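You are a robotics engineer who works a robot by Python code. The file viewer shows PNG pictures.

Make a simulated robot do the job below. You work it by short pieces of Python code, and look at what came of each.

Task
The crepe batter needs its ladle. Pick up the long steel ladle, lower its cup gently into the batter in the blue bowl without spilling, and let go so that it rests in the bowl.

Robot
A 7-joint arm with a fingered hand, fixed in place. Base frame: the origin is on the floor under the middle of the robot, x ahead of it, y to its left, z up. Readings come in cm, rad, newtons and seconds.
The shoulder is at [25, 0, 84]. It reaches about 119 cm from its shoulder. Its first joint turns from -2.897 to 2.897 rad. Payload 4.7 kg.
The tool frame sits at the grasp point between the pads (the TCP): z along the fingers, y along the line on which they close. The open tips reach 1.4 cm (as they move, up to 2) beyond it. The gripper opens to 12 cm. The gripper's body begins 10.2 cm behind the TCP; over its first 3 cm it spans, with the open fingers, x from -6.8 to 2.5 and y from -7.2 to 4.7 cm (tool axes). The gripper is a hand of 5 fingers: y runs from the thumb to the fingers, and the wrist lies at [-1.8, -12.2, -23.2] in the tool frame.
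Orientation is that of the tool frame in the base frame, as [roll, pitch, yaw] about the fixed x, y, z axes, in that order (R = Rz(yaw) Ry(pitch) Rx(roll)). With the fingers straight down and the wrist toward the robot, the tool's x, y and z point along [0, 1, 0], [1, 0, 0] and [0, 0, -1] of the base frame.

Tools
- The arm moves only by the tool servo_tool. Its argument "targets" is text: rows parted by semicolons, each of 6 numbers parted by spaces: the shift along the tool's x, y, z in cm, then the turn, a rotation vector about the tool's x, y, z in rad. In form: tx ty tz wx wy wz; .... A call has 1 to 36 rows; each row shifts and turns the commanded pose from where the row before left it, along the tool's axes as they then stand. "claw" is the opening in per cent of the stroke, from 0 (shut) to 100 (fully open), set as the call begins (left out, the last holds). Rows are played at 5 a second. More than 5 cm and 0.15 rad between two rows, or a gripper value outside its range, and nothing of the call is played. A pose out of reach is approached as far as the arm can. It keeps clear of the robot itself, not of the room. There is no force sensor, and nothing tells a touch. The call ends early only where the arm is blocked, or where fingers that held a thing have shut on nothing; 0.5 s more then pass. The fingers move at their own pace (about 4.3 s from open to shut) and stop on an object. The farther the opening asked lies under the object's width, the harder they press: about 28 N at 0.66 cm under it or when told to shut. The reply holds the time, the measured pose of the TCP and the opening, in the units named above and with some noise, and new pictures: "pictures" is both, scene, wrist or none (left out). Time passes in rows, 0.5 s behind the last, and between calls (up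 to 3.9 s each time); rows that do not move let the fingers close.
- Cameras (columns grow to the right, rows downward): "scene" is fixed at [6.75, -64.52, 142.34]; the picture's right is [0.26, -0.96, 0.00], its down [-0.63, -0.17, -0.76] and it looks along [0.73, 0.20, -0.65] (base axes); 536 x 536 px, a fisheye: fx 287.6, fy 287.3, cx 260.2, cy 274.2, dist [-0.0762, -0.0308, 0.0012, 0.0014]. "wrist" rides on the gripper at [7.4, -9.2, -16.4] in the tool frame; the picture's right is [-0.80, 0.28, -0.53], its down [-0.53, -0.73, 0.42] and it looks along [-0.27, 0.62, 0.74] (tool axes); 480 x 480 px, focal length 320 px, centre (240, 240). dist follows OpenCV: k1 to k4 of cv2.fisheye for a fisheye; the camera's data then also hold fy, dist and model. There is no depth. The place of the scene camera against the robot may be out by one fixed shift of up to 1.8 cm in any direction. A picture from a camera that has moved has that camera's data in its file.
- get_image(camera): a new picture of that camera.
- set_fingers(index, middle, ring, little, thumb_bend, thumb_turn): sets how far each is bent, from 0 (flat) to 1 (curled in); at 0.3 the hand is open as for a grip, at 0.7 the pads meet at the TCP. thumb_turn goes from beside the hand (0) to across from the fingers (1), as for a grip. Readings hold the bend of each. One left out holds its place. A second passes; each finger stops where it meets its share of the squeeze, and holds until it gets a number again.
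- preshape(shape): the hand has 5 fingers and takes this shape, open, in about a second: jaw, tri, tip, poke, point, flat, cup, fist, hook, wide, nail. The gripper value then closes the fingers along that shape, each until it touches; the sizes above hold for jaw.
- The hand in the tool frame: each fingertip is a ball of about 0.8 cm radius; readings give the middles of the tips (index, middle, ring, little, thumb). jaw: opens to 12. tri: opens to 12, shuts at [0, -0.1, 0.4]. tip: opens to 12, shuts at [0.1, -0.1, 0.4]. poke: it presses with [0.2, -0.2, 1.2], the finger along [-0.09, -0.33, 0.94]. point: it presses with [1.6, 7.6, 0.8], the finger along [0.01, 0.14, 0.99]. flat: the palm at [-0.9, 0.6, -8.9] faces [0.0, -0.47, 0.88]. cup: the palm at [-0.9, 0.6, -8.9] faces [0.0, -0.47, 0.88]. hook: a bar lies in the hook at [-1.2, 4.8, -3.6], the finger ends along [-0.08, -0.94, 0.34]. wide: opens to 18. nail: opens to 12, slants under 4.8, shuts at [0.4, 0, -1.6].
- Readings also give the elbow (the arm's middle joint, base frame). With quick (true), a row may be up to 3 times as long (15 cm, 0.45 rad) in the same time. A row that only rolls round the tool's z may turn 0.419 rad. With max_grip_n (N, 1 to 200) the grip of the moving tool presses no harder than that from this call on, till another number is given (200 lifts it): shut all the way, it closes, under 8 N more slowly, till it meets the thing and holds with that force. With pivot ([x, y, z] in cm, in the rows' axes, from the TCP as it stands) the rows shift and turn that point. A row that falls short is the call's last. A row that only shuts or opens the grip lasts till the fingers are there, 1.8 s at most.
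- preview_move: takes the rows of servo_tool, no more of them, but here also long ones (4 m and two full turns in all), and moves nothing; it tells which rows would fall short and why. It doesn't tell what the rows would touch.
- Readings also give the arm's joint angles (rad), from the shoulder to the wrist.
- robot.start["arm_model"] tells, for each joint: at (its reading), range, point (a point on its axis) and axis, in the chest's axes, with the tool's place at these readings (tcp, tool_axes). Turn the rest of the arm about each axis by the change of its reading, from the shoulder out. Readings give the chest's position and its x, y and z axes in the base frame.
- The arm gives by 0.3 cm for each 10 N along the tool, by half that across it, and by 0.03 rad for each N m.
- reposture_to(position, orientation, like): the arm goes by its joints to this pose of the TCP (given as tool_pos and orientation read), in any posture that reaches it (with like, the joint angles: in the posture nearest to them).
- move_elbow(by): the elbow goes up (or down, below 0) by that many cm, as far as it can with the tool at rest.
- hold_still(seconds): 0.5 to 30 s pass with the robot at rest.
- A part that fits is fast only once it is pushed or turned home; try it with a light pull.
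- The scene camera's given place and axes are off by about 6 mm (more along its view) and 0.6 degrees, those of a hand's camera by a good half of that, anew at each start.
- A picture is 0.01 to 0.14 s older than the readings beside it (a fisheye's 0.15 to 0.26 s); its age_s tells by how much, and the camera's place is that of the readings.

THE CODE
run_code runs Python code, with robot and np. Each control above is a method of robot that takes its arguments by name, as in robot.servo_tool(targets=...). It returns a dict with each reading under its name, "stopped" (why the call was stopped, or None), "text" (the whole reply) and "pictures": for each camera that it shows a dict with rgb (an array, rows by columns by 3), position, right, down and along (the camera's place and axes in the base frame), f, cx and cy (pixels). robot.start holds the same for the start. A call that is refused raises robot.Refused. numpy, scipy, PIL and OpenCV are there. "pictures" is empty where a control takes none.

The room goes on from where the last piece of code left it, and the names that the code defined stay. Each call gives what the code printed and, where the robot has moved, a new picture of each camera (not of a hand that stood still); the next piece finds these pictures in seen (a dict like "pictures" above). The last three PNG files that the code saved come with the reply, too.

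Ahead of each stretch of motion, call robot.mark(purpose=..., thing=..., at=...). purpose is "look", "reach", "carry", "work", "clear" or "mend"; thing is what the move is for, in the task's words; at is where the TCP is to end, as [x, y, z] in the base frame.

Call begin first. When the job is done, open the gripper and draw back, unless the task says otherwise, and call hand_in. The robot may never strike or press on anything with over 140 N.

Request:
begin()

```text
The code runs in /workdir/runs/start0.
time_s: 0.0
tool_pos: [46.66, 10.02, 120.77]
orientation: [3.141, 0.001, 1.57]
gripper_width: 11.97
shape: jaw
bend: [0.3, 0.3, 0.3, 0.3, 0.3, 0.97]
fingertips: [[0.65, 6.77, 0.32], [-1.35, 6.8, 0.56], [-3.31, 6.85, 0.01], [-5.09, 6.73, -2.18], [0.04, -6.9, 0.31]]
joint angles: [-0.719, -0.703, 0.086, 1.834, -0.412, 1.422, 0.674]
elbow: [5.25, -17.34, 125.08]
chest position: [25.0, 0.04, 84.02]
chest axes: [[1.0, 0.0, -0.0001], [0.0, 1.0, 0.0], [0.0001, 0.0, 1.0]]
at 0 s; pictures: scene, wrist
```

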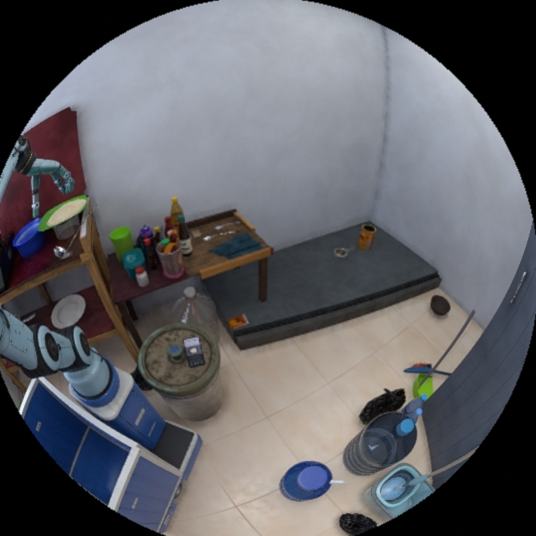

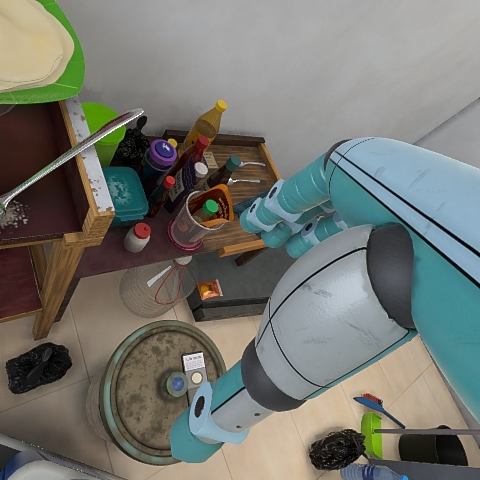

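```python
import numpy as np, cv2
from PIL import Image
S=robot.start
print(S.keys())
for k,v in S['pictures'].items():
    print(k,{a:b for a,b in v.items() if a!='rgb'})
print(S['arm_model'])
sc=S['pictures']['scene']['rgb']; wr=S['pictures']['wrist']['rgb']
Image.fromarray(sc[130:330,0:160]).resize((960,1200),Image.LANCZOS).save('a.png')
Image.fromarray(wr[0:260,0:200]).resize((900,1170),Image.LANCZOS).save('b.png')
```

```text
dict_keys(['stopped', 'text', 'time_s', 'tool_pos', 'orientation', 'gripper_width', 'shape', 'bend', 'fingertips', 'joint angles', 'elbow', 'chest position', 'chest axes', 'pictures', 'arm_model'])
scene {'position': array([  6.75, -64.52, 142.34]), 'right': array([ 0.2642, -0.9645,  0.    ]), 'down': array([-0.6265, -0.1716, -0.7603]), 'along': array([ 0.7333,  0.2008, -0.6495]), 'f': 287.6, 'cx': 260.2, 'cy': 274.2, 'fy': 287.3, 'dist': array([-0.0762, -0.0308,  0.0012,  0.0014]), 'model': 'fisheye', 'age_s': 0.168}
wrist {'position': array([ 37.44,  17.54, 137.03]), 'right': array([ 0.2796, -0.8036,  0.5254]), 'down': array([-0.7321, -0.5325, -0.4248]), 'along': array([ 0.6212, -0.2659, -0.7372]), 'f': 320.3, 'cx': 240.0, 'cy': 240.0, 'age_s': 0.031}
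{'at': [-0.71838, -0.70372, 0.0857, 1.83417, -0.41207, 1.42262, 0.67387], 'range': [[-2.86234, 2.86234], [-1.46608, 2.05949], [-0.45379, 1.65806], [0.03491, 2.56563], [-2.86234, 2.86234], [-2.00713, 2.00713], [-3.00197, 3.00197]], 'point': [[0.0, 0.0, -15.99], [-0.01, 0.0, 0.01], [-11.88, -10.38, 18.6], [-19.91, -17.4, 40.93], [-11.25, -9.83, 49.72], [9.5, 8.32, 59.93], [13.72, 8.32, 54.34]], 'axis': [[0.0001, 0.0, -1.0], [-0.6582, 0.7528, 0.0], [-0.6582, 0.7528, 0.0], [-0.6582, 0.7528, 0.0], [0.706, 0.6172, 0.3473], [-0.4984, 0.7814, -0.3756], [0.6019, 0.0001, -0.7985]], 'slides': [False, False, False, False, False, False, False], 'tcp': [21.75, 10.11, 36.71], 'tool_axes': [[-0.0001, 1.0, 0.0001], [1.0, 0.0001, 0.0001], [0.0001, 0.0001, -1.0]]}
at 0 s; pictures: a.png, b.png
```

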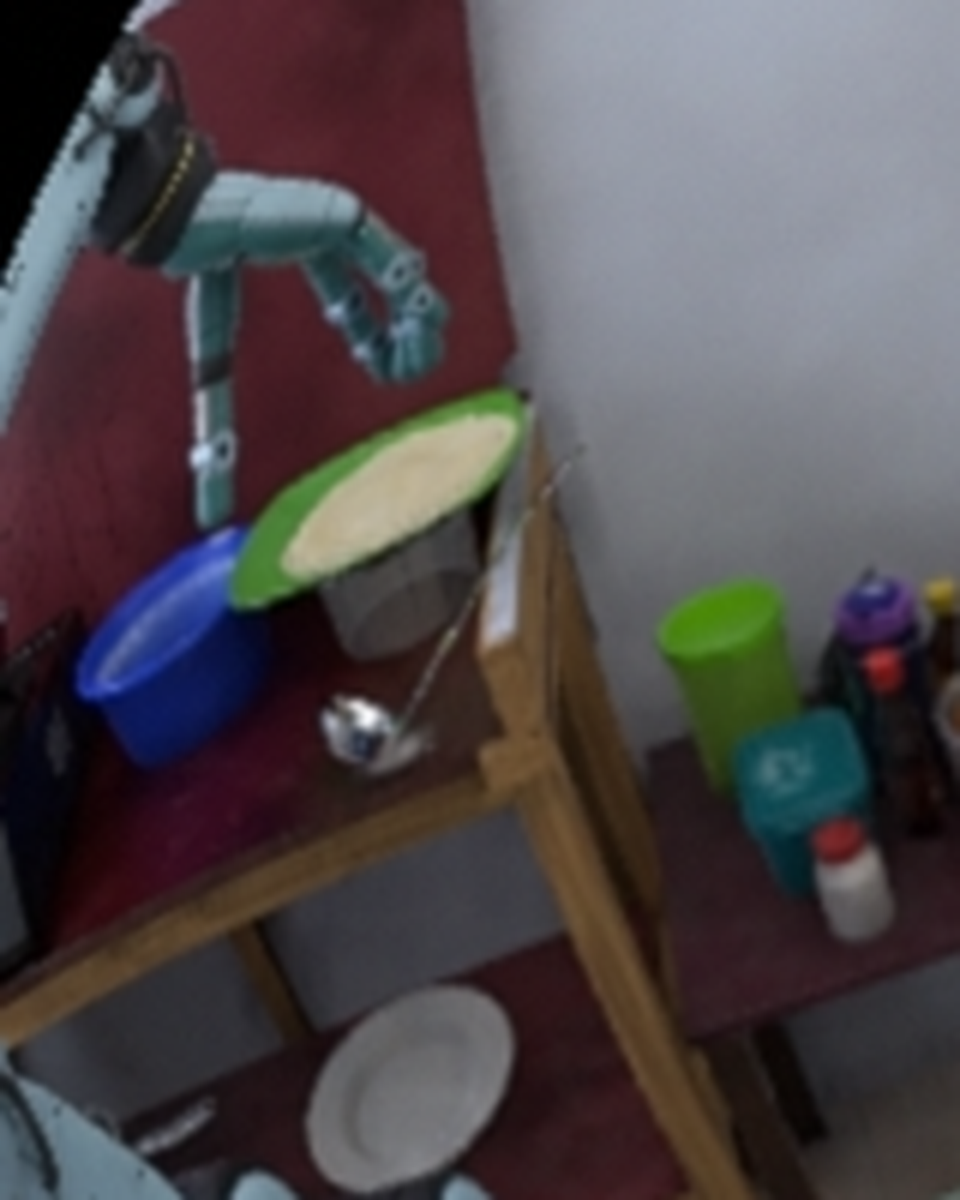

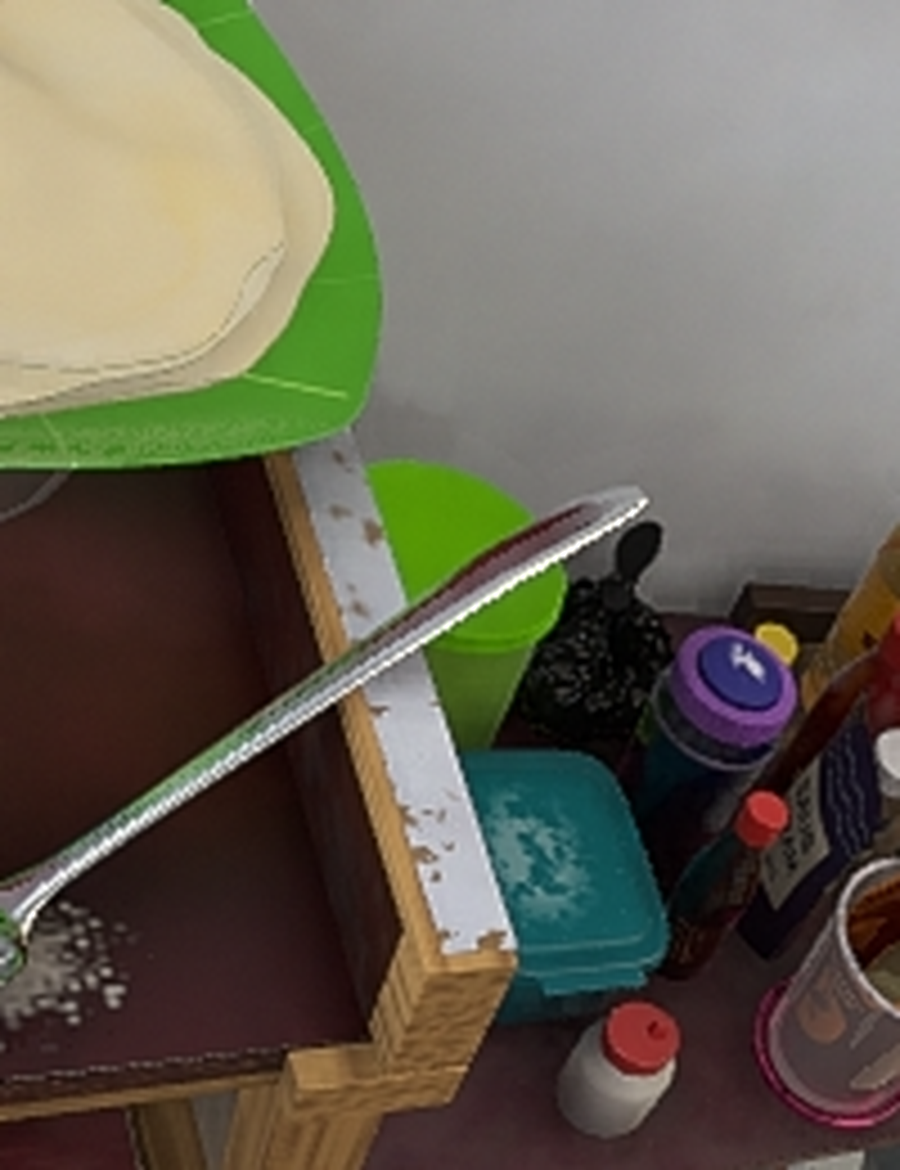

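```python
from scipy.spatial.transform import Rotation as Rot
def ray(c,u,v):
    if c.get('model')=='fisheye':
        K=np.array([[c['f'],0,c['cx']],[0,c['fy'],c['cy']],[0,0,1.]])
        p=cv2.fisheye.undistortPoints(np.array([[[u,v]]],float),K,np.array(c['dist'],float))[0,0]
    else:
        p=[(u-c['cx'])/c['f'],(v-c['cy'])/c['f']]
    d=p[0]*np.array(c['right'])+p[1]*np.array(c['down'])+np.array(c['along'])
    return np.array(c['position'],float),d/np.linalg.norm(d)
def proj(c,P):
    P=np.atleast_2d(np.array(P,float))-c['position']
    q=np.stack([P@c['right'],P@c['down'],P@c['along']],1)
    if c.get('model')=='fisheye':
        r=np.hypot(q[:,0],q[:,1]); th=np.arctan2(r,q[:,2]); k=c['dist']
        td=th*(1+k[0]*th**2+k[1]*th**4+k[2]*th**6+k[3]*th**8)
        return np.stack([c['cx']+c['f']*td*q[:,0]/r,c['cy']+c['fy']*td*q[:,1]/r],1)
    return np.stack([c['cx']+c['f']*q[:,0]/q[:,2],c['cy']+c['f']*q[:,1]/q[:,2]],1)
def tri(*obs):
    A=np.zeros((3,3));b=np.zeros(3);rs=[]
    for c,u,v in obs:
        o,d=ray(c,u,v);M=np.eye(3)-np.outer(d,d);A+=M;b+=M@o;rs.append((o,M))
    P=np.linalg.solve(A,b)
    return P.round(2),[round(float(np.linalg.norm(M@(P-o))),2) for o,M in rs]
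def onz(c,u,v,z):
    o,d=ray(c,u,v);return (o+d*(z-o[2])/d[2]).round(2)
def crop(img,x0,y0,x1,y1,s,name,pts=None,grid=10):
    im=np.array(Image.fromarray(img[y0:y1,x0:x1]).resize(((x1-x0)*s,(y1-y0)*s),Image.BICUBIC)).copy()
    if grid:
        for x in range((x0//grid+1)*grid,x1,grid):
            X=int((x-x0+.5)*s); cv2.line(im,(X,0),(X,8),(255,255,0),1); cv2.putText(im,str(x),(X-12,20),0,.4,(255,255,0),1)
        for y in range((y0//grid+1)*grid,y1,grid):
            Y=int((y-y0+.5)*s); cv2.line(im,(0,Y),(8,Y),(255,255,0),1); cv2.putText(im,str(y),(10,Y+4),0,.4,(255,255,0),1)
    if pts is not None:
        for u,v in pts: cv2.circle(im,(int((u-x0+.5)*s),int((v-y0+.5)*s)),2,(255,0,0),-1)
    Image.fromarray(im).save(name)
cs=S['pictures']['scene'];cw=S['pictures']['wrist']
s_=lambda X,Y:(cs,X/6-.5,130+Y/6-.5)
w_=lambda X,Y:(cw,X/4.5-.5,Y/4.5-.5)
print('tip',tri(s_(582,447),w_(645,495)))
print('rail front out',tri(s_(514,637),w_(514,951)))
print('rail front in',tri(s_(484,645),w_(442,954)))
print('neck',tri(s_(400,730),w_(10,920)))
print('salt cap',tri(s_(838,838),w_(642,1035)))
print('bottle cap',tri(s_(884,662),w_(764,813)))
print('purple',tri(s_(874,595),w_(742,668)))
print('post',tri(s_(482,748),w_(290,1053)))
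ims=[robot.get_image(camera='scene')['pictures']['scene']['rgb'].astype(float) for i in range(8)]
sca=np.mean(ims,0).astype(np.uint8)
g=(255*(sca/255.)**0.7).astype(np.uint8)
crop(g,0,185,110,285,10,'a.png')
```

```text
tip (array([80.83, 27.64, 99.53]), [0.08, 0.08])
rail front out (array([65.43, 22.21, 93.75]), [0.34, 0.34])
rail front in (array([63.75, 23.83, 94.07]), [0.37, 0.37])
neck (array([60.65, 35.33, 87.66]), [0.54, 0.54])
salt cap (array([85.68, 17.17, 61.58]), [0.4, 0.4])
bottle cap (array([98.35, 18.41, 69.9 ]), [0.39, 0.39])
purple (array([105.94,  24.35,  71.23]), [0.24, 0.24])
post (array([62.07, 26.71, 86.3 ]), [0.55, 0.55])
at 0 s; pictures: a.png
```

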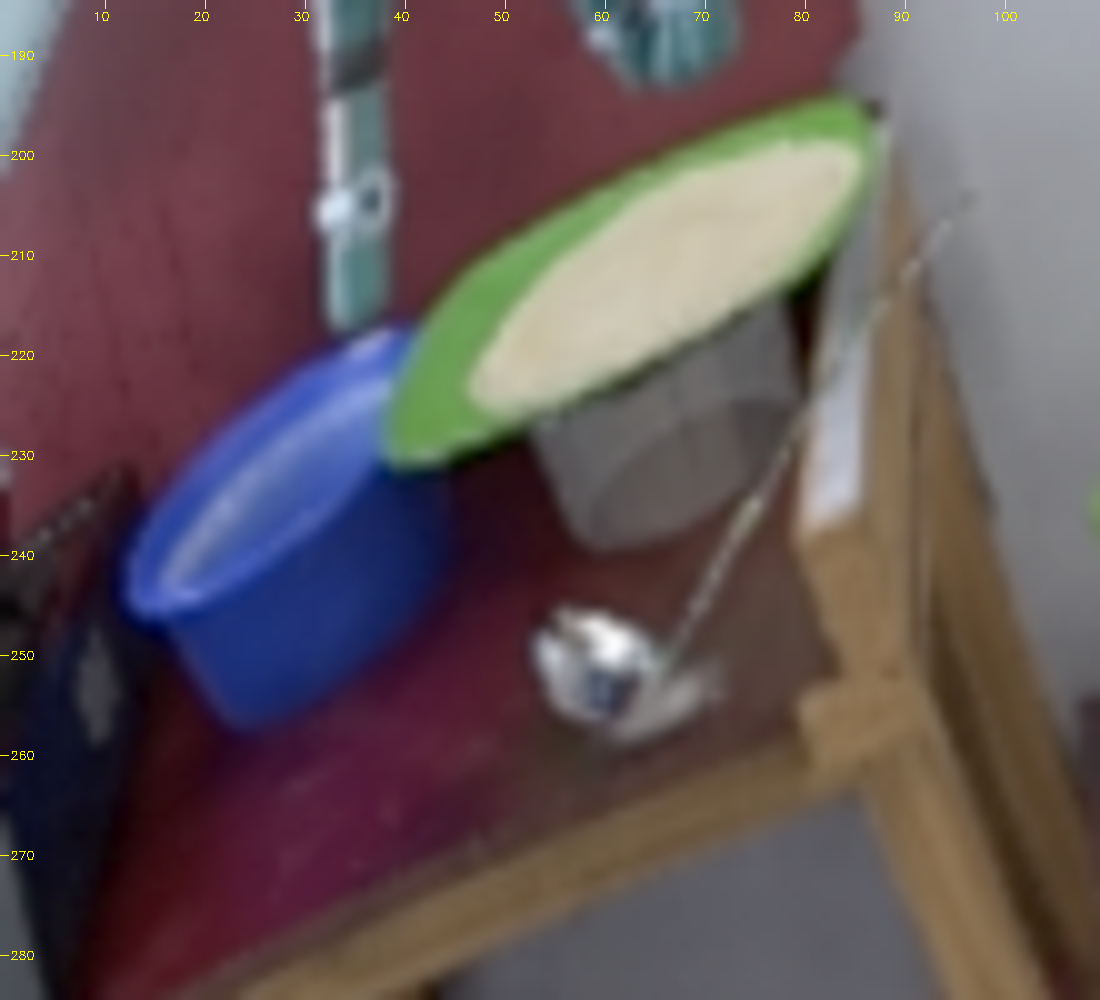

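```python
def pose(r):
    return np.array(r['tool_pos'],float),Rot.from_euler('xyz',r['orientation']).as_matrix()
p0,R0=pose(S)
tips=p0+np.array(S['fingertips'])@R0.T
print(tips,proj(cs,tips))
crop(g,0,130,110,240,9,'a.png',proj(cs,tips))
from scipy.optimize import least_squares
rim=[(12.3,242.5),(14,236.5),(19,230.5),(25,225),(32,220),(38,217.2),(15,245.8),(20,245),(26,241),(32,236.5),(38,231)]
for z in [92,94,96,98,100]:
    P=np.array([onz(cs,u,v,z) for u,v in rim])
    f=least_squares(lambda a:np.hypot(P[:,0]-a[0],P[:,1]-a[1])-a[2],[55,60,10])
    print(z,f.x.round(1),np.abs(f.fun).mean().round(2))
bot=[(21.5,256),(24,257.3),(28,256.3),(33,253),(38,248.5),(42,244)]
for z in [84,85,86]:
    P=np.array([onz(cs,u,v,z) for u,v in bot])
    f=least_squares(lambda a:np.hypot(P[:,0]-a[0],P[:,1]-a[1])-a[2],[55,60,10])
    print(z,f.x.round(1),np.abs(f.fun).mean().round(2))
print('cup',onz(cs,59,251,88))
print('table front',onz(cs,79,258,85.5),onz(cs,20,283,85.5))
for z in [96,99]:
    print('plate',[onz(cs,u,v,z) for u,v in [(38.5,230),(45,213),(62,203),(84,194),(87,200),(78,214),(55,225)]])
print(tri(s_(524,400),w_(350,428)))
print(onz(cw,80,94,96),onz(cw,84,65,96),onz(cw,55,0,96),onz(cw,0,104,96))
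ims=[robot.get_image(camera='wrist')['pictures']['wrist']['rgb'].astype(float) for i in range(6)]
wra=np.mean(ims,0).astype(np.uint8)
crop(wra,0,90,160,240,7,'b.png')
crop(wra,0,0,480,480,2,'c.png',proj(cw,tips),grid=40)
```

```text
[[ 53.43070367  10.6642922  120.45336248]
 [ 53.45925305   8.66402985 120.21538042]
 [ 53.50736671   6.70454192 120.76736968]
 [ 53.38465314   4.9268299  122.95907708]
 [ 39.76021873  10.06518039 120.4558709 ]] [[ 61.34817715 190.00970126]
 [ 64.60851237 190.33484542]
 [ 67.46018554 188.37871922]
 [ 68.69336064 181.80821285]
 [ 33.05052031 213.74890363]]
92 [65.7 85.8 14.9] 0.28
94 [63.4 79.8 14.3] 0.27
96 [61.  73.8 13.7] 0.26
98 [58.7 67.9 13.1] 0.25
100 [56.3 61.9 12.5] 0.24
84 [ -87270.8 -101122.7  133667.8] 1.9
85 [-49864.1 -57751.5  76391.3] 1.87
86 [-54350.  -62992.3  83287.4] 1.84
cup [60.04 40.17 88.  ]
table front [61.3  26.39 85.5 ] [36.84 54.62 85.5 ]
plate [array([62.48, 60.8 , 96.  ]), array([77.61, 76.16, 96.  ]), array([88.18, 69.67, 96.  ]), array([97.9 , 58.08, 96.  ]), array([91.02, 47.46, 96.  ]), array([77.72, 40.14, 96.  ]), array([67.69, 49.17, 96.  ])]
plate [array([58.87, 52.69, 99.  ]), array([73.02, 67.05, 99.  ]), array([82.91, 60.98, 99.  ]), array([92.  , 50.14, 99.  ]), array([85.56, 40.21, 99.  ]), array([73.13, 33.37, 99.  ]), array([63.75, 41.81, 99.  ])]
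(array([ 77.83,  34.15, 101.53]), [3.68, 3.68])
[78.94 36.79 96.  ] [85.16 39.99 96.  ] [94.71 51.46 96.  ] [68.63 41.81 96.  ]
at 0 s; pictures: a.png, b.png, c.png
```

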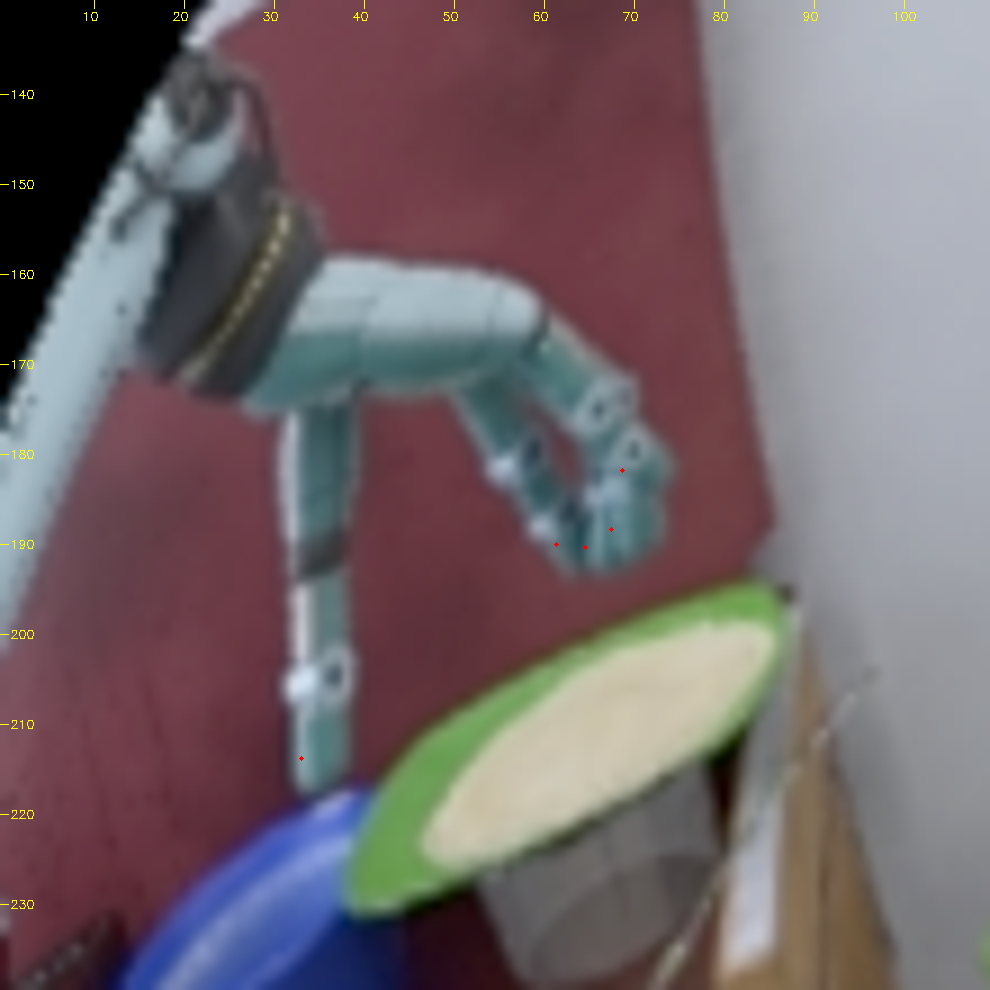

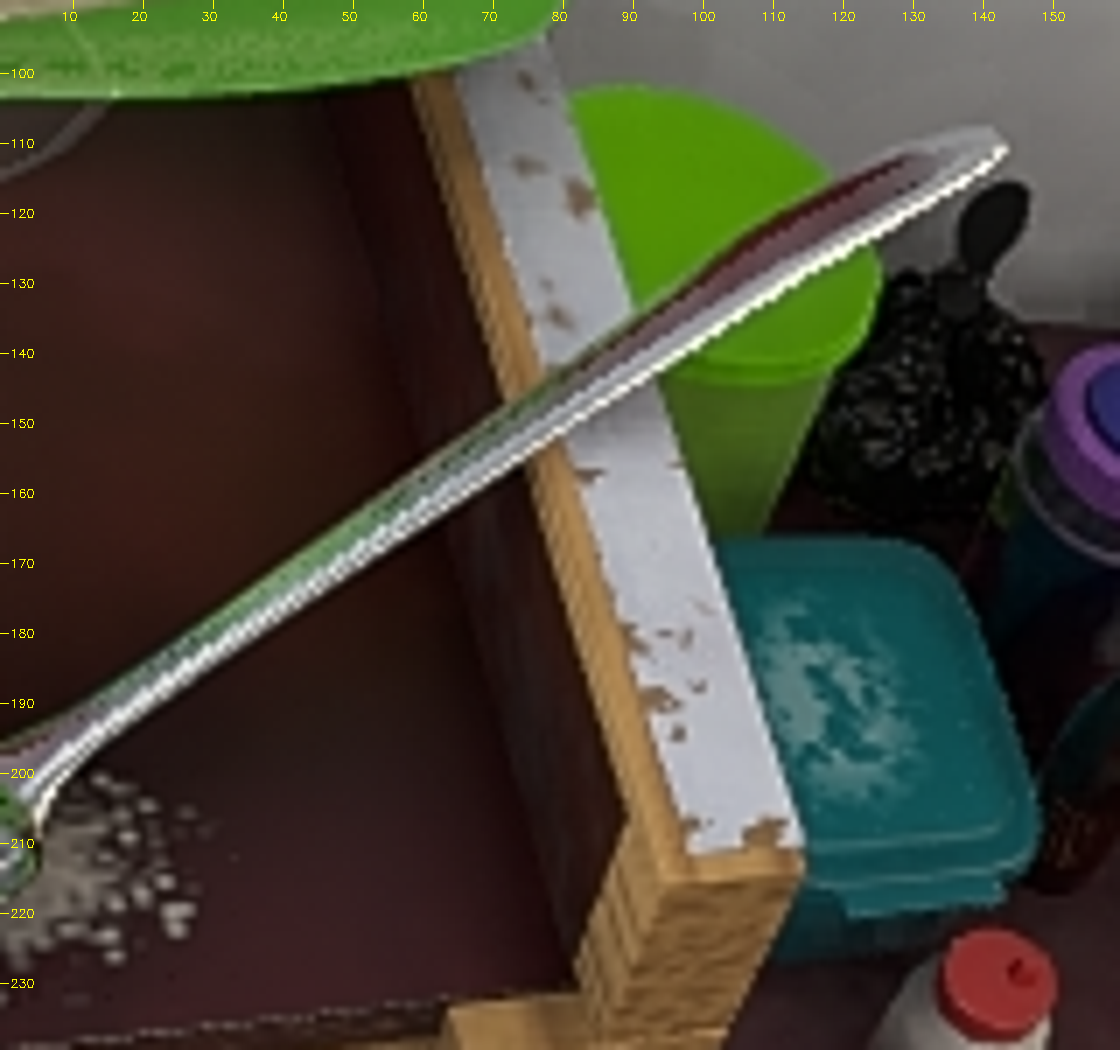

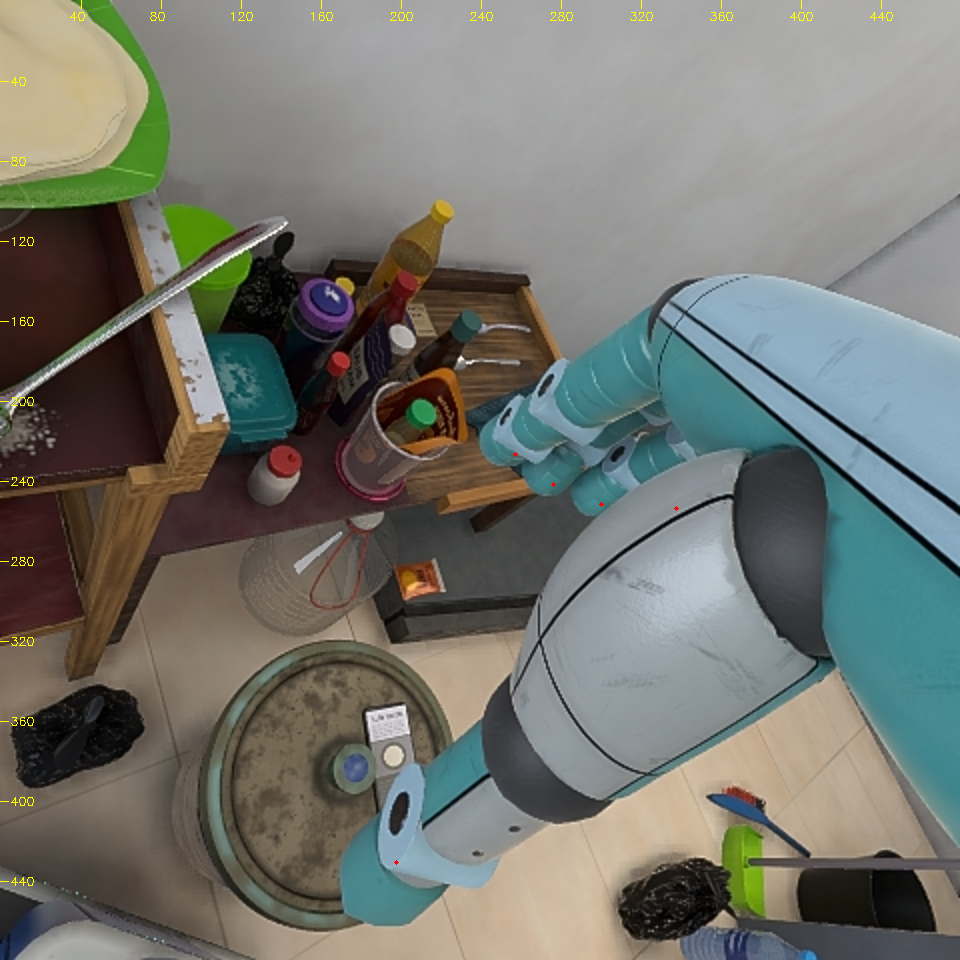

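```python
from scipy.spatial.transform import Slerp, RotationSpline
from scipy.interpolate import CubicSpline, PchipInterpolator
def Rtool(az_deg,el_deg):
    # az: heading of handle (cup->tip), el: its rise; tool x points to the cup
    a,e=np.radians([az_deg,el_deg])
    h=np.array([np.cos(a)*np.cos(e),np.sin(a)*np.cos(e),np.sin(e)])
    y=np.array([-np.sin(a),np.cos(a),0]);x=-h
    return np.stack([x,y,np.cross(x,y)],1)
cmd=[np.array([46.72,10.08,120.74]),Rtool(-90,0)]
def plan(wps,v=2.5,w=0.09,start=None,ease=True):
    st=start or cmd
    P=np.array([st[0]]+[np.array(p,float) for p,_ in wps]);Rs=Rot.from_matrix([st[1]]+[r for _,r in wps])
    d=[max(np.linalg.norm(P[i+1]-P[i])/v,(Rs[i].inv()*Rs[i+1]).magnitude()/w,1e-3) for i in range(len(P)-1)]
    t=np.r_[0,np.cumsum(d)]
    n=max(2,int(np.ceil(t[-1]*(1.25 if ease else 1))))
    u=(np.arange(n)+.5)/n
    vel=np.minimum(1,np.minimum(u,1-u)/0.2) if ease else np.ones(n)
    s=np.minimum(np.cumsum(vel)/vel.sum()*t[-1],t[-1])
    pp=PchipInterpolator(t,P)(s); rr=(RotationSpline(t,Rs) if len(P)>2 else Slerp(t,Rs))(s).as_matrix()
    return list(zip(pp,rr))
def rows(path,start=None):
    p,R=start or cmd;out=[]
    for q,Q in path:
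        out.append(' '.join('%.4f'%x for x in np.r_[R.T@(q-p),Rot.from_matrix(R.T@Q).as_rotvec()]));p,R=q,Q
    return '; '.join(out)
def go(path,**k):
    global cmd,last
    r=robot.servo_tool(targets=rows(path),**k);last=r
    cmd=[path[-1][0].copy(),path[-1][1].copy()]
    p,R=pose(r)
    print(r['text']);print('err',(p-cmd[0]).round(2),Rot.from_matrix(cmd[1].T@R).as_rotvec().round(3))
    return r
def camat(p,R):
    return dict(position=p+R@(R0.T@(cw['position']-p0)),right=R@R0.T@cw['right'],down=R@R0.T@cw['down'],along=R@R0.T@cw['along'],f=320.3,cx=240,cy=240)
pts=[[58,68,96],[58,38,88],[80.8,27.6,99.5],[72,31,94]]
for p,R in [([58,22,118],Rtool(-35,3)),([60,24,118],Rtool(-30,5)),([60,24,118],Rtool(-40,8)),([62,26,116],Rtool(-35,10))]:
    print(p,proj(camat(np.array(p),R),pts).round())
pa=plan([([60,24,118],Rtool(-35,5)),([72,31,106],Rtool(-21,28))],v=3,w=.1)
print(len(pa),robot.preview_move(targets=rows(pa))['text'])
```

```text
[58, 22, 118] [[100.  56.]
 [101. 249.]
 [283. 287.]
 [212. 279.]]
[60, 24, 118] [[111.  62.]
 [ 90. 257.]
 [275. 312.]
 [202. 297.]]
[60, 24, 118] [[ 50.  27.]
 [ 61. 251.]
 [259. 286.]
 [184. 279.]]
[62, 26, 116] [[ 66.  21.]
 [ 51. 254.]
 [260. 308.]
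 [181. 295.]]
20 every row is in reach
fingertips at the last pose, as now bent (base frame): [[74.1, 37.5, 105.3], [75.8, 36.9, 106.1], [77.2, 36.4, 107.5], [77.7, 36.0, 110.3], [69.7, 24.5, 105.7]]
at 0 s; pictures: scene, wrist
```

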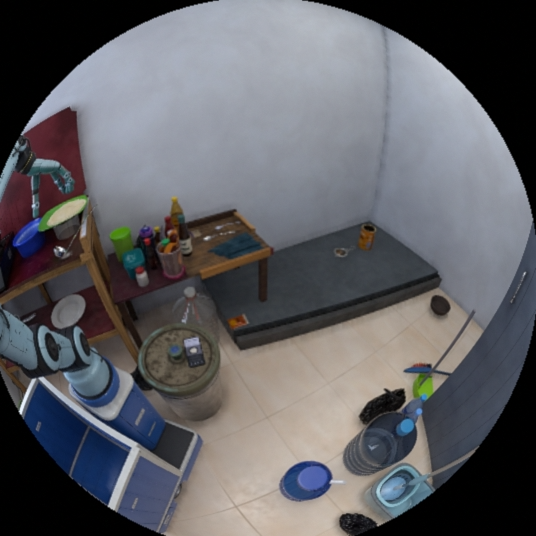

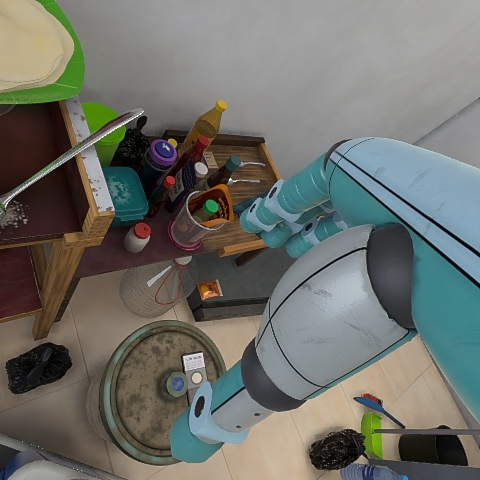

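```python
robot.mark(purpose='reach',thing='long steel ladle',at=[76.5,29.2,97.3])
r1=go(plan([([60,24,118],Rtool(-26,4))],v=3,w=.11),pictures='both')
def avg(cam,n=6):
    L=[robot.get_image(camera=cam)['pictures'][cam] for i in range(n)]
    c=dict(L[0]);c['rgb']=np.mean([l['rgb'].astype(float) for l in L],0).round().astype(np.uint8)
    for k in ['position','right','down','along']: c[k]=np.mean([l[k] for l in L],0)
    return c
w1=avg('wrist');s1=avg('scene')
crop(w1['rgb'],0,0,480,480,2,'a.png',grid=40)
```

```text
time_s: 3.0
tool_pos: [60.0, 24.09, 118.07]
orientation: [-3.138, 0.068, 2.692]
gripper_width: 11.96
shape: jaw
bend: [0.3, 0.3, 0.3, 0.3, 0.3, 0.97]
fingertips: [[0.65, 6.77, 0.32], [-1.35, 6.8, 0.56], [-3.31, 6.85, 0.01], [-5.09, 6.73, -2.18], [0.04, -6.9, 0.31]]
joint angles: [-0.408, -0.374, 0.168, 1.644, 0.389, 1.18, -0.787]
elbow: [16.01, -3.62, 131.69]
joints allow a turn about the tool's z of: [2.443, -1.396]
chest position: [25.0, 0.04, 84.02]
chest axes: [[1.0, 0.0, -0.0001], [0.0, 1.0, -0.0001], [0.0001, 0.0001, 1.0]]
err [0.   0.09 0.07] [ 0.003  0.002 -0.004]
at 3 s; pictures: scene, wrist, a.png
```

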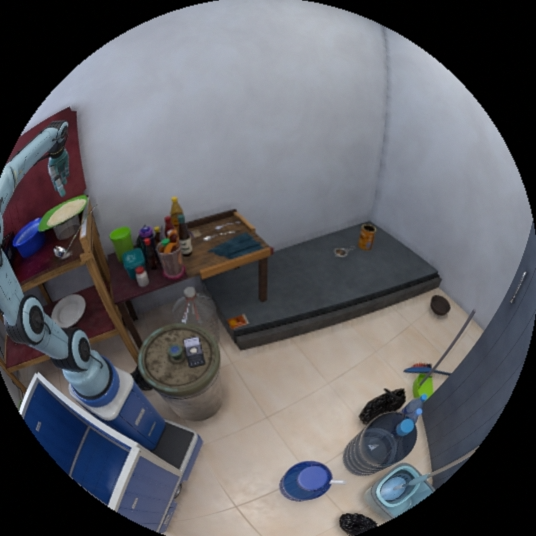

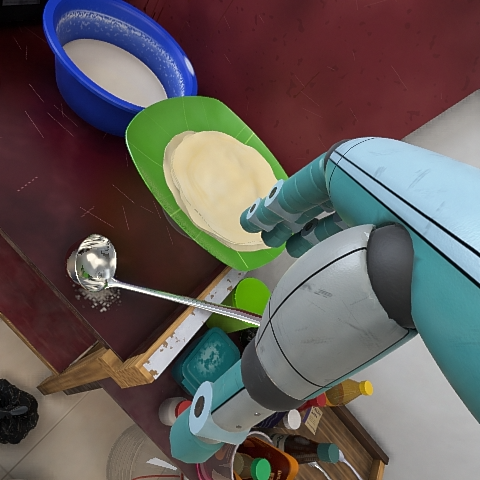

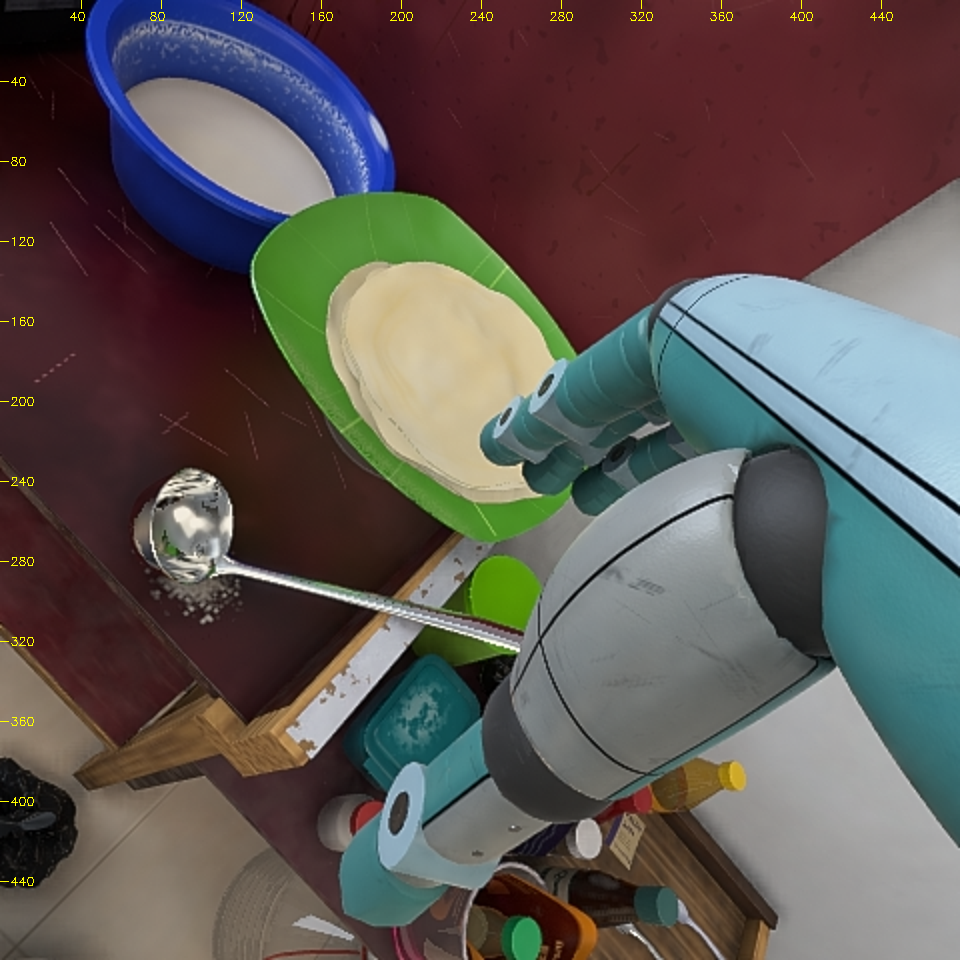

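```python
gam=lambda im,g=.7:(255*(im/255.)**g).astype(np.uint8)
crop(gam(w1['rgb']),30,0,210,150,6,'a.png')
crop(gam(w1['rgb']),55,220,145,320,10,'b.png')
crop(gam(w1['rgb']),90,255,280,400,6,'c.png')
```

```text
at 3 s; pictures: a.png, b.png, c.png
```

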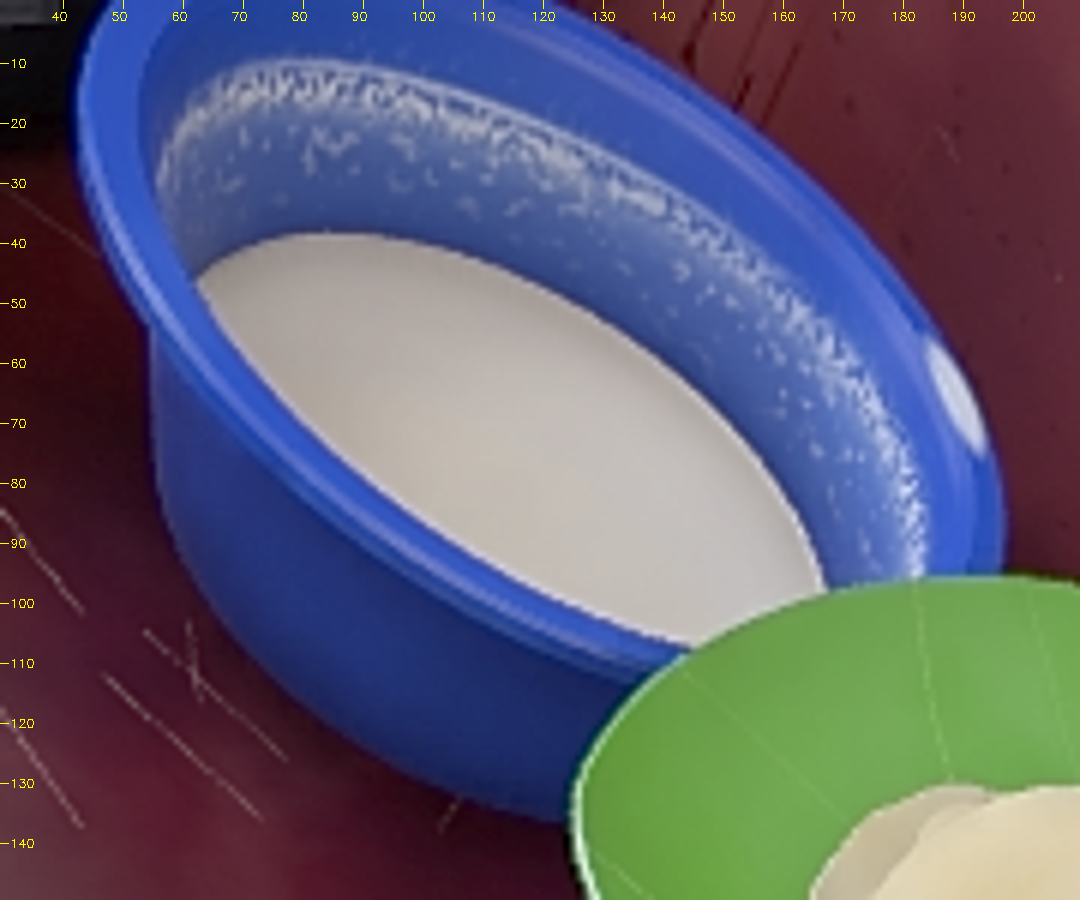

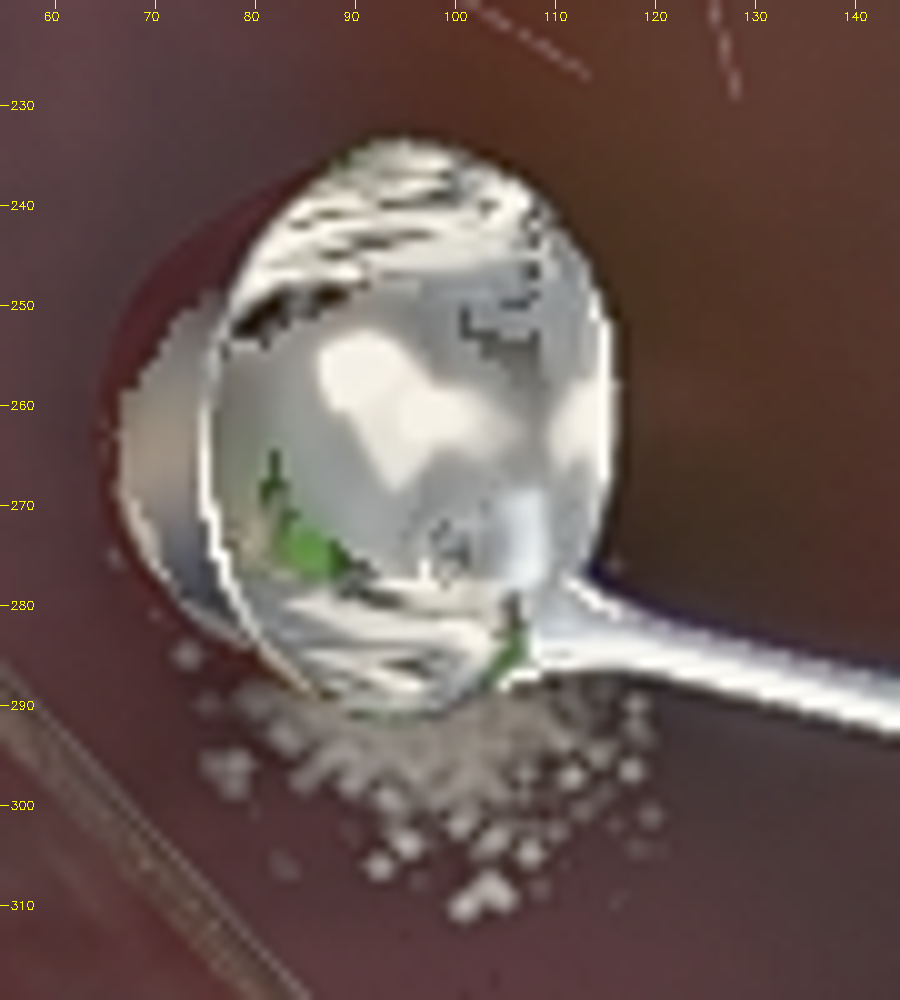

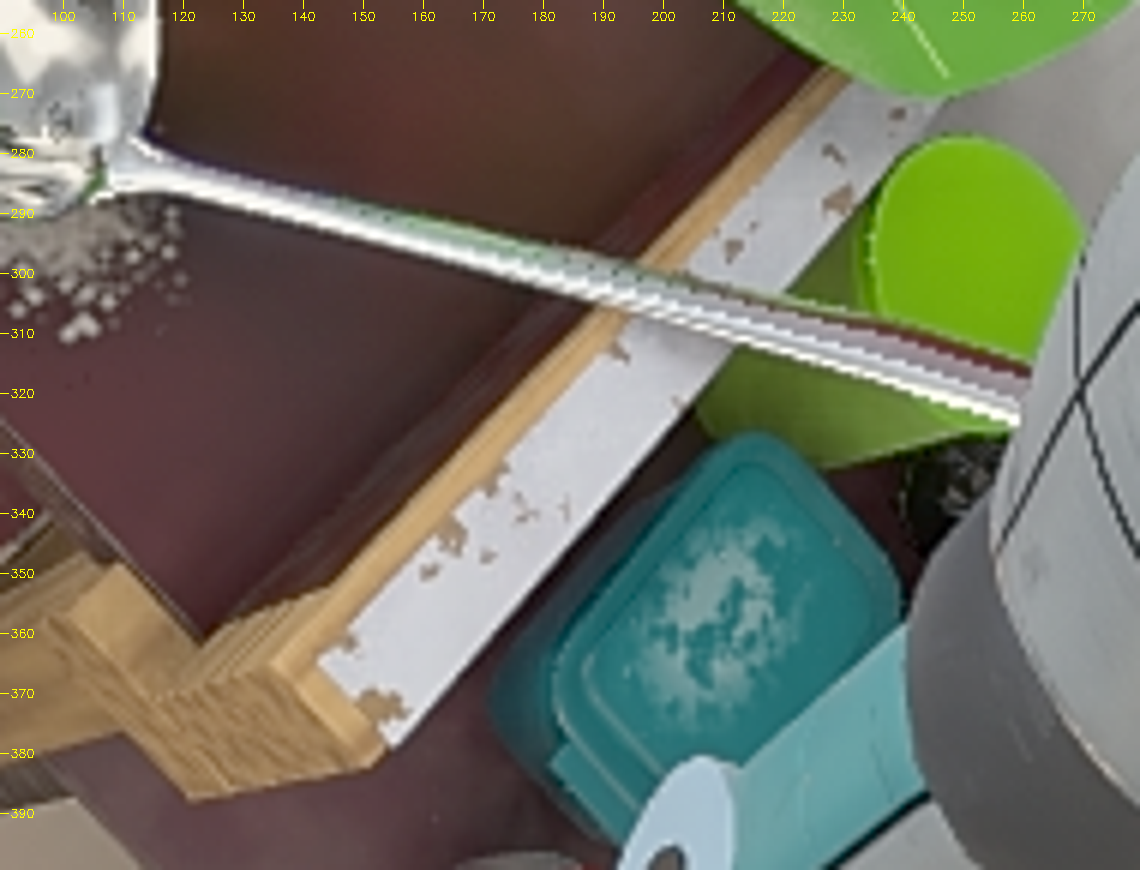

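```python
def px(x0,y0,s): return lambda X,Y:(x0+X/s-.5,y0+Y/s-.5)
A0=px(0,90,7);C1=px(90,255,6);B1=px(55,220,10);A1=px(30,0,6);SS=px(0,185,10)
w0=dict(cw);w0['rgb']=wra
F={'A':(A0(527,80),C1(897,115)),'B':(A0(527,165),C1(833,153)),'C':(A0(580,198),C1(838,201)),'D':(A0(558,316),C1(733,247)),
'E':(A0(678,733),C1(429,572)),'F':(A0(699,687),C1(487,556)),'win':(A0(688,853),C1(318,657)),'wout':(A0(804,845),C1(393,748)),
'f1':(A0(114,956),B1(376,866)),'f2':(A0(178,928),B1(464,905)),'f3':(A0(180,908),B1(492,890)),'post':(A0(452,1008),C1(120,565)),'tc':(A0(578,990),C1(203,642))}
for k,(a,b) in F.items(): print(k,tri((w0,*a),(w1,*b)))
print('wout',tri((cs,*SS(858,516)),(w0,*F['wout'][0]),(w1,*F['wout'][1])))
print('win',tri((cs,*SS(808,528)),(w0,*F['win'][0]),(w1,*F['win'][1])))
def circ_res(c,pts,C,n,r):
    out=[]
    e1=np.cross(n,[0.3,1,0.1]);e1/=np.linalg.norm(e1);e2=np.cross(n,e1)
    t=np.linspace(0,2*np.pi,721);U=proj(c,C+r*(np.outer(np.cos(t),e1)+np.outer(np.sin(t),e2)))
    for p in pts:
        i=np.argmin(np.linalg.norm((U[:-1]+U[1:])/2-p,axis=1));d=U[i+1]-U[i];d/=np.linalg.norm(d);q=np.array(p)-U[i]
        out.append(d[0]*q[1]-d[1]*q[0])
    return np.array(out)
rimw=[A1(*p) for p in [(108,0),(80,70),(80,160),(110,260),(170,355),(280,480),(420,585),(560,655),(640,678),(535,0),(650,62),(800,183),(920,320),(985,430),(1006,520)]]
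Z=np.array([0,0,1.])
f=least_squares(lambda a:np.r_[circ_res(w1,rimw,a[:3],Z,a[3]),circ_res(cs,rim,a[:3],Z,a[3])],[58,68,97,13]);print('rim',f.x.round(2),f.fun.round(1));bowl=f.x
rimin=[A1(*p) for p in [(140,130),(165,215),(200,290),(280,400),(400,510),(550,600),(690,648)]]
f=least_squares(lambda a:circ_res(w1,rimin,np.r_[bowl[:2],a[0]],Z,a[1]),[97,12]);print('rim in',f.x.round(2),f.fun.round(1))
bat=[A1(*p) for p in [(200,275),(260,242),(340,232),(450,250),(570,300),(690,380),(780,480),(826,585)]]
f=least_squares(lambda a:circ_res(w1,bat,np.r_[bowl[:2],a[0]],Z,a[1]),[90,10]);print('batter',f.x.round(2),f.fun.round(1))
bw=[A1(*p) for p in [(163,510),(200,595),(280,690),(380,760),(480,802),(560,822)]]
f=least_squares(lambda a:circ_res(w1,bw,np.r_[bowl[:2],a[0]],Z,a[1]),[86,10]);print('bottom',f.x.round(2),f.fun.round(1))
f=least_squares(lambda a:circ_res(cs,bot,np.r_[bowl[:2],a[0]],Z,a[1]),[86,10]);print('bottom s',f.x.round(2),f.fun.round(1))
```

```text
A (array([75.68, 35.47, 97.35]), [0.34, 0.34])
B (array([73.68, 34.22, 97.32]), [0.3, 0.3])
C (array([73.56, 32.96, 97.55]), [0.32, 0.32])
D (array([70.76, 31.66, 97.26]), [0.31, 0.31])
E (array([63.46, 24.6 , 97.61]), [0.32, 0.32])
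F (array([64.67, 24.89, 97.54]), [0.31, 0.31])
win (array([61.52, 23.16, 97.22]), [0.3, 0.3])
wout (array([62.85, 21.56, 97.55]), [0.31, 0.31])
f1 (array([57.17, 30.97, 90.23]), [0.33, 0.33])
f2 (array([58.26, 30.51, 90.31]), [0.32, 0.32])
f3 (array([58.53, 30.67, 90.56]), [0.32, 0.32])
post (array([59.77, 25.79, 90.1 ]), [0.35, 0.35])
tc (array([61.67, 24.21, 89.84]), [0.31, 0.31])
wout (array([64.92, 21.73, 93.95]), [0.44, 0.52, 0.58])
win (array([63.21, 23.4 , 94.27]), [0.57, 0.49, 0.57])
rim [57.17 70.56 97.48 12.41] [ 0.8 -0.5 -0.7  0.1 -0.   0.6  0.5  0.  -0.9  0.6  0.4 -0.6 -0.8  0.
 -0.1 -1.9 -0.3 -0.1  0.2  0.8  1.8 -1.2  0.3  0.5  1.   1.5]
rim in [97.73 10.97] [ 0.7 -0.8 -0.6 -0.1  0.3  0.4  0.3]
batter [90.91  9.71] [ 0.1  0.1  0.  -0.1 -0.2  0.3  0.2 -0.5]
bottom [88.15  9.39] [-0.1  0.2  0.5  0.2 -0.4 -0.5]
bottom s [87.34  7.76] [-0.4 -0.9 -0.4 -0.2  0.3  1.6]
at 3 s; pictures: none, as the robot has not moved
```

```python
crop(gam(sca),100,185,280,385,6,'a.png')
crop(gam(wra),90,90,290,410,4,'b.png')
crop(gam(w1['rgb']),140,360,400,480,4,'c.png')
```

```text
at 3 s; pictures: a.png, b.png, c.png
```

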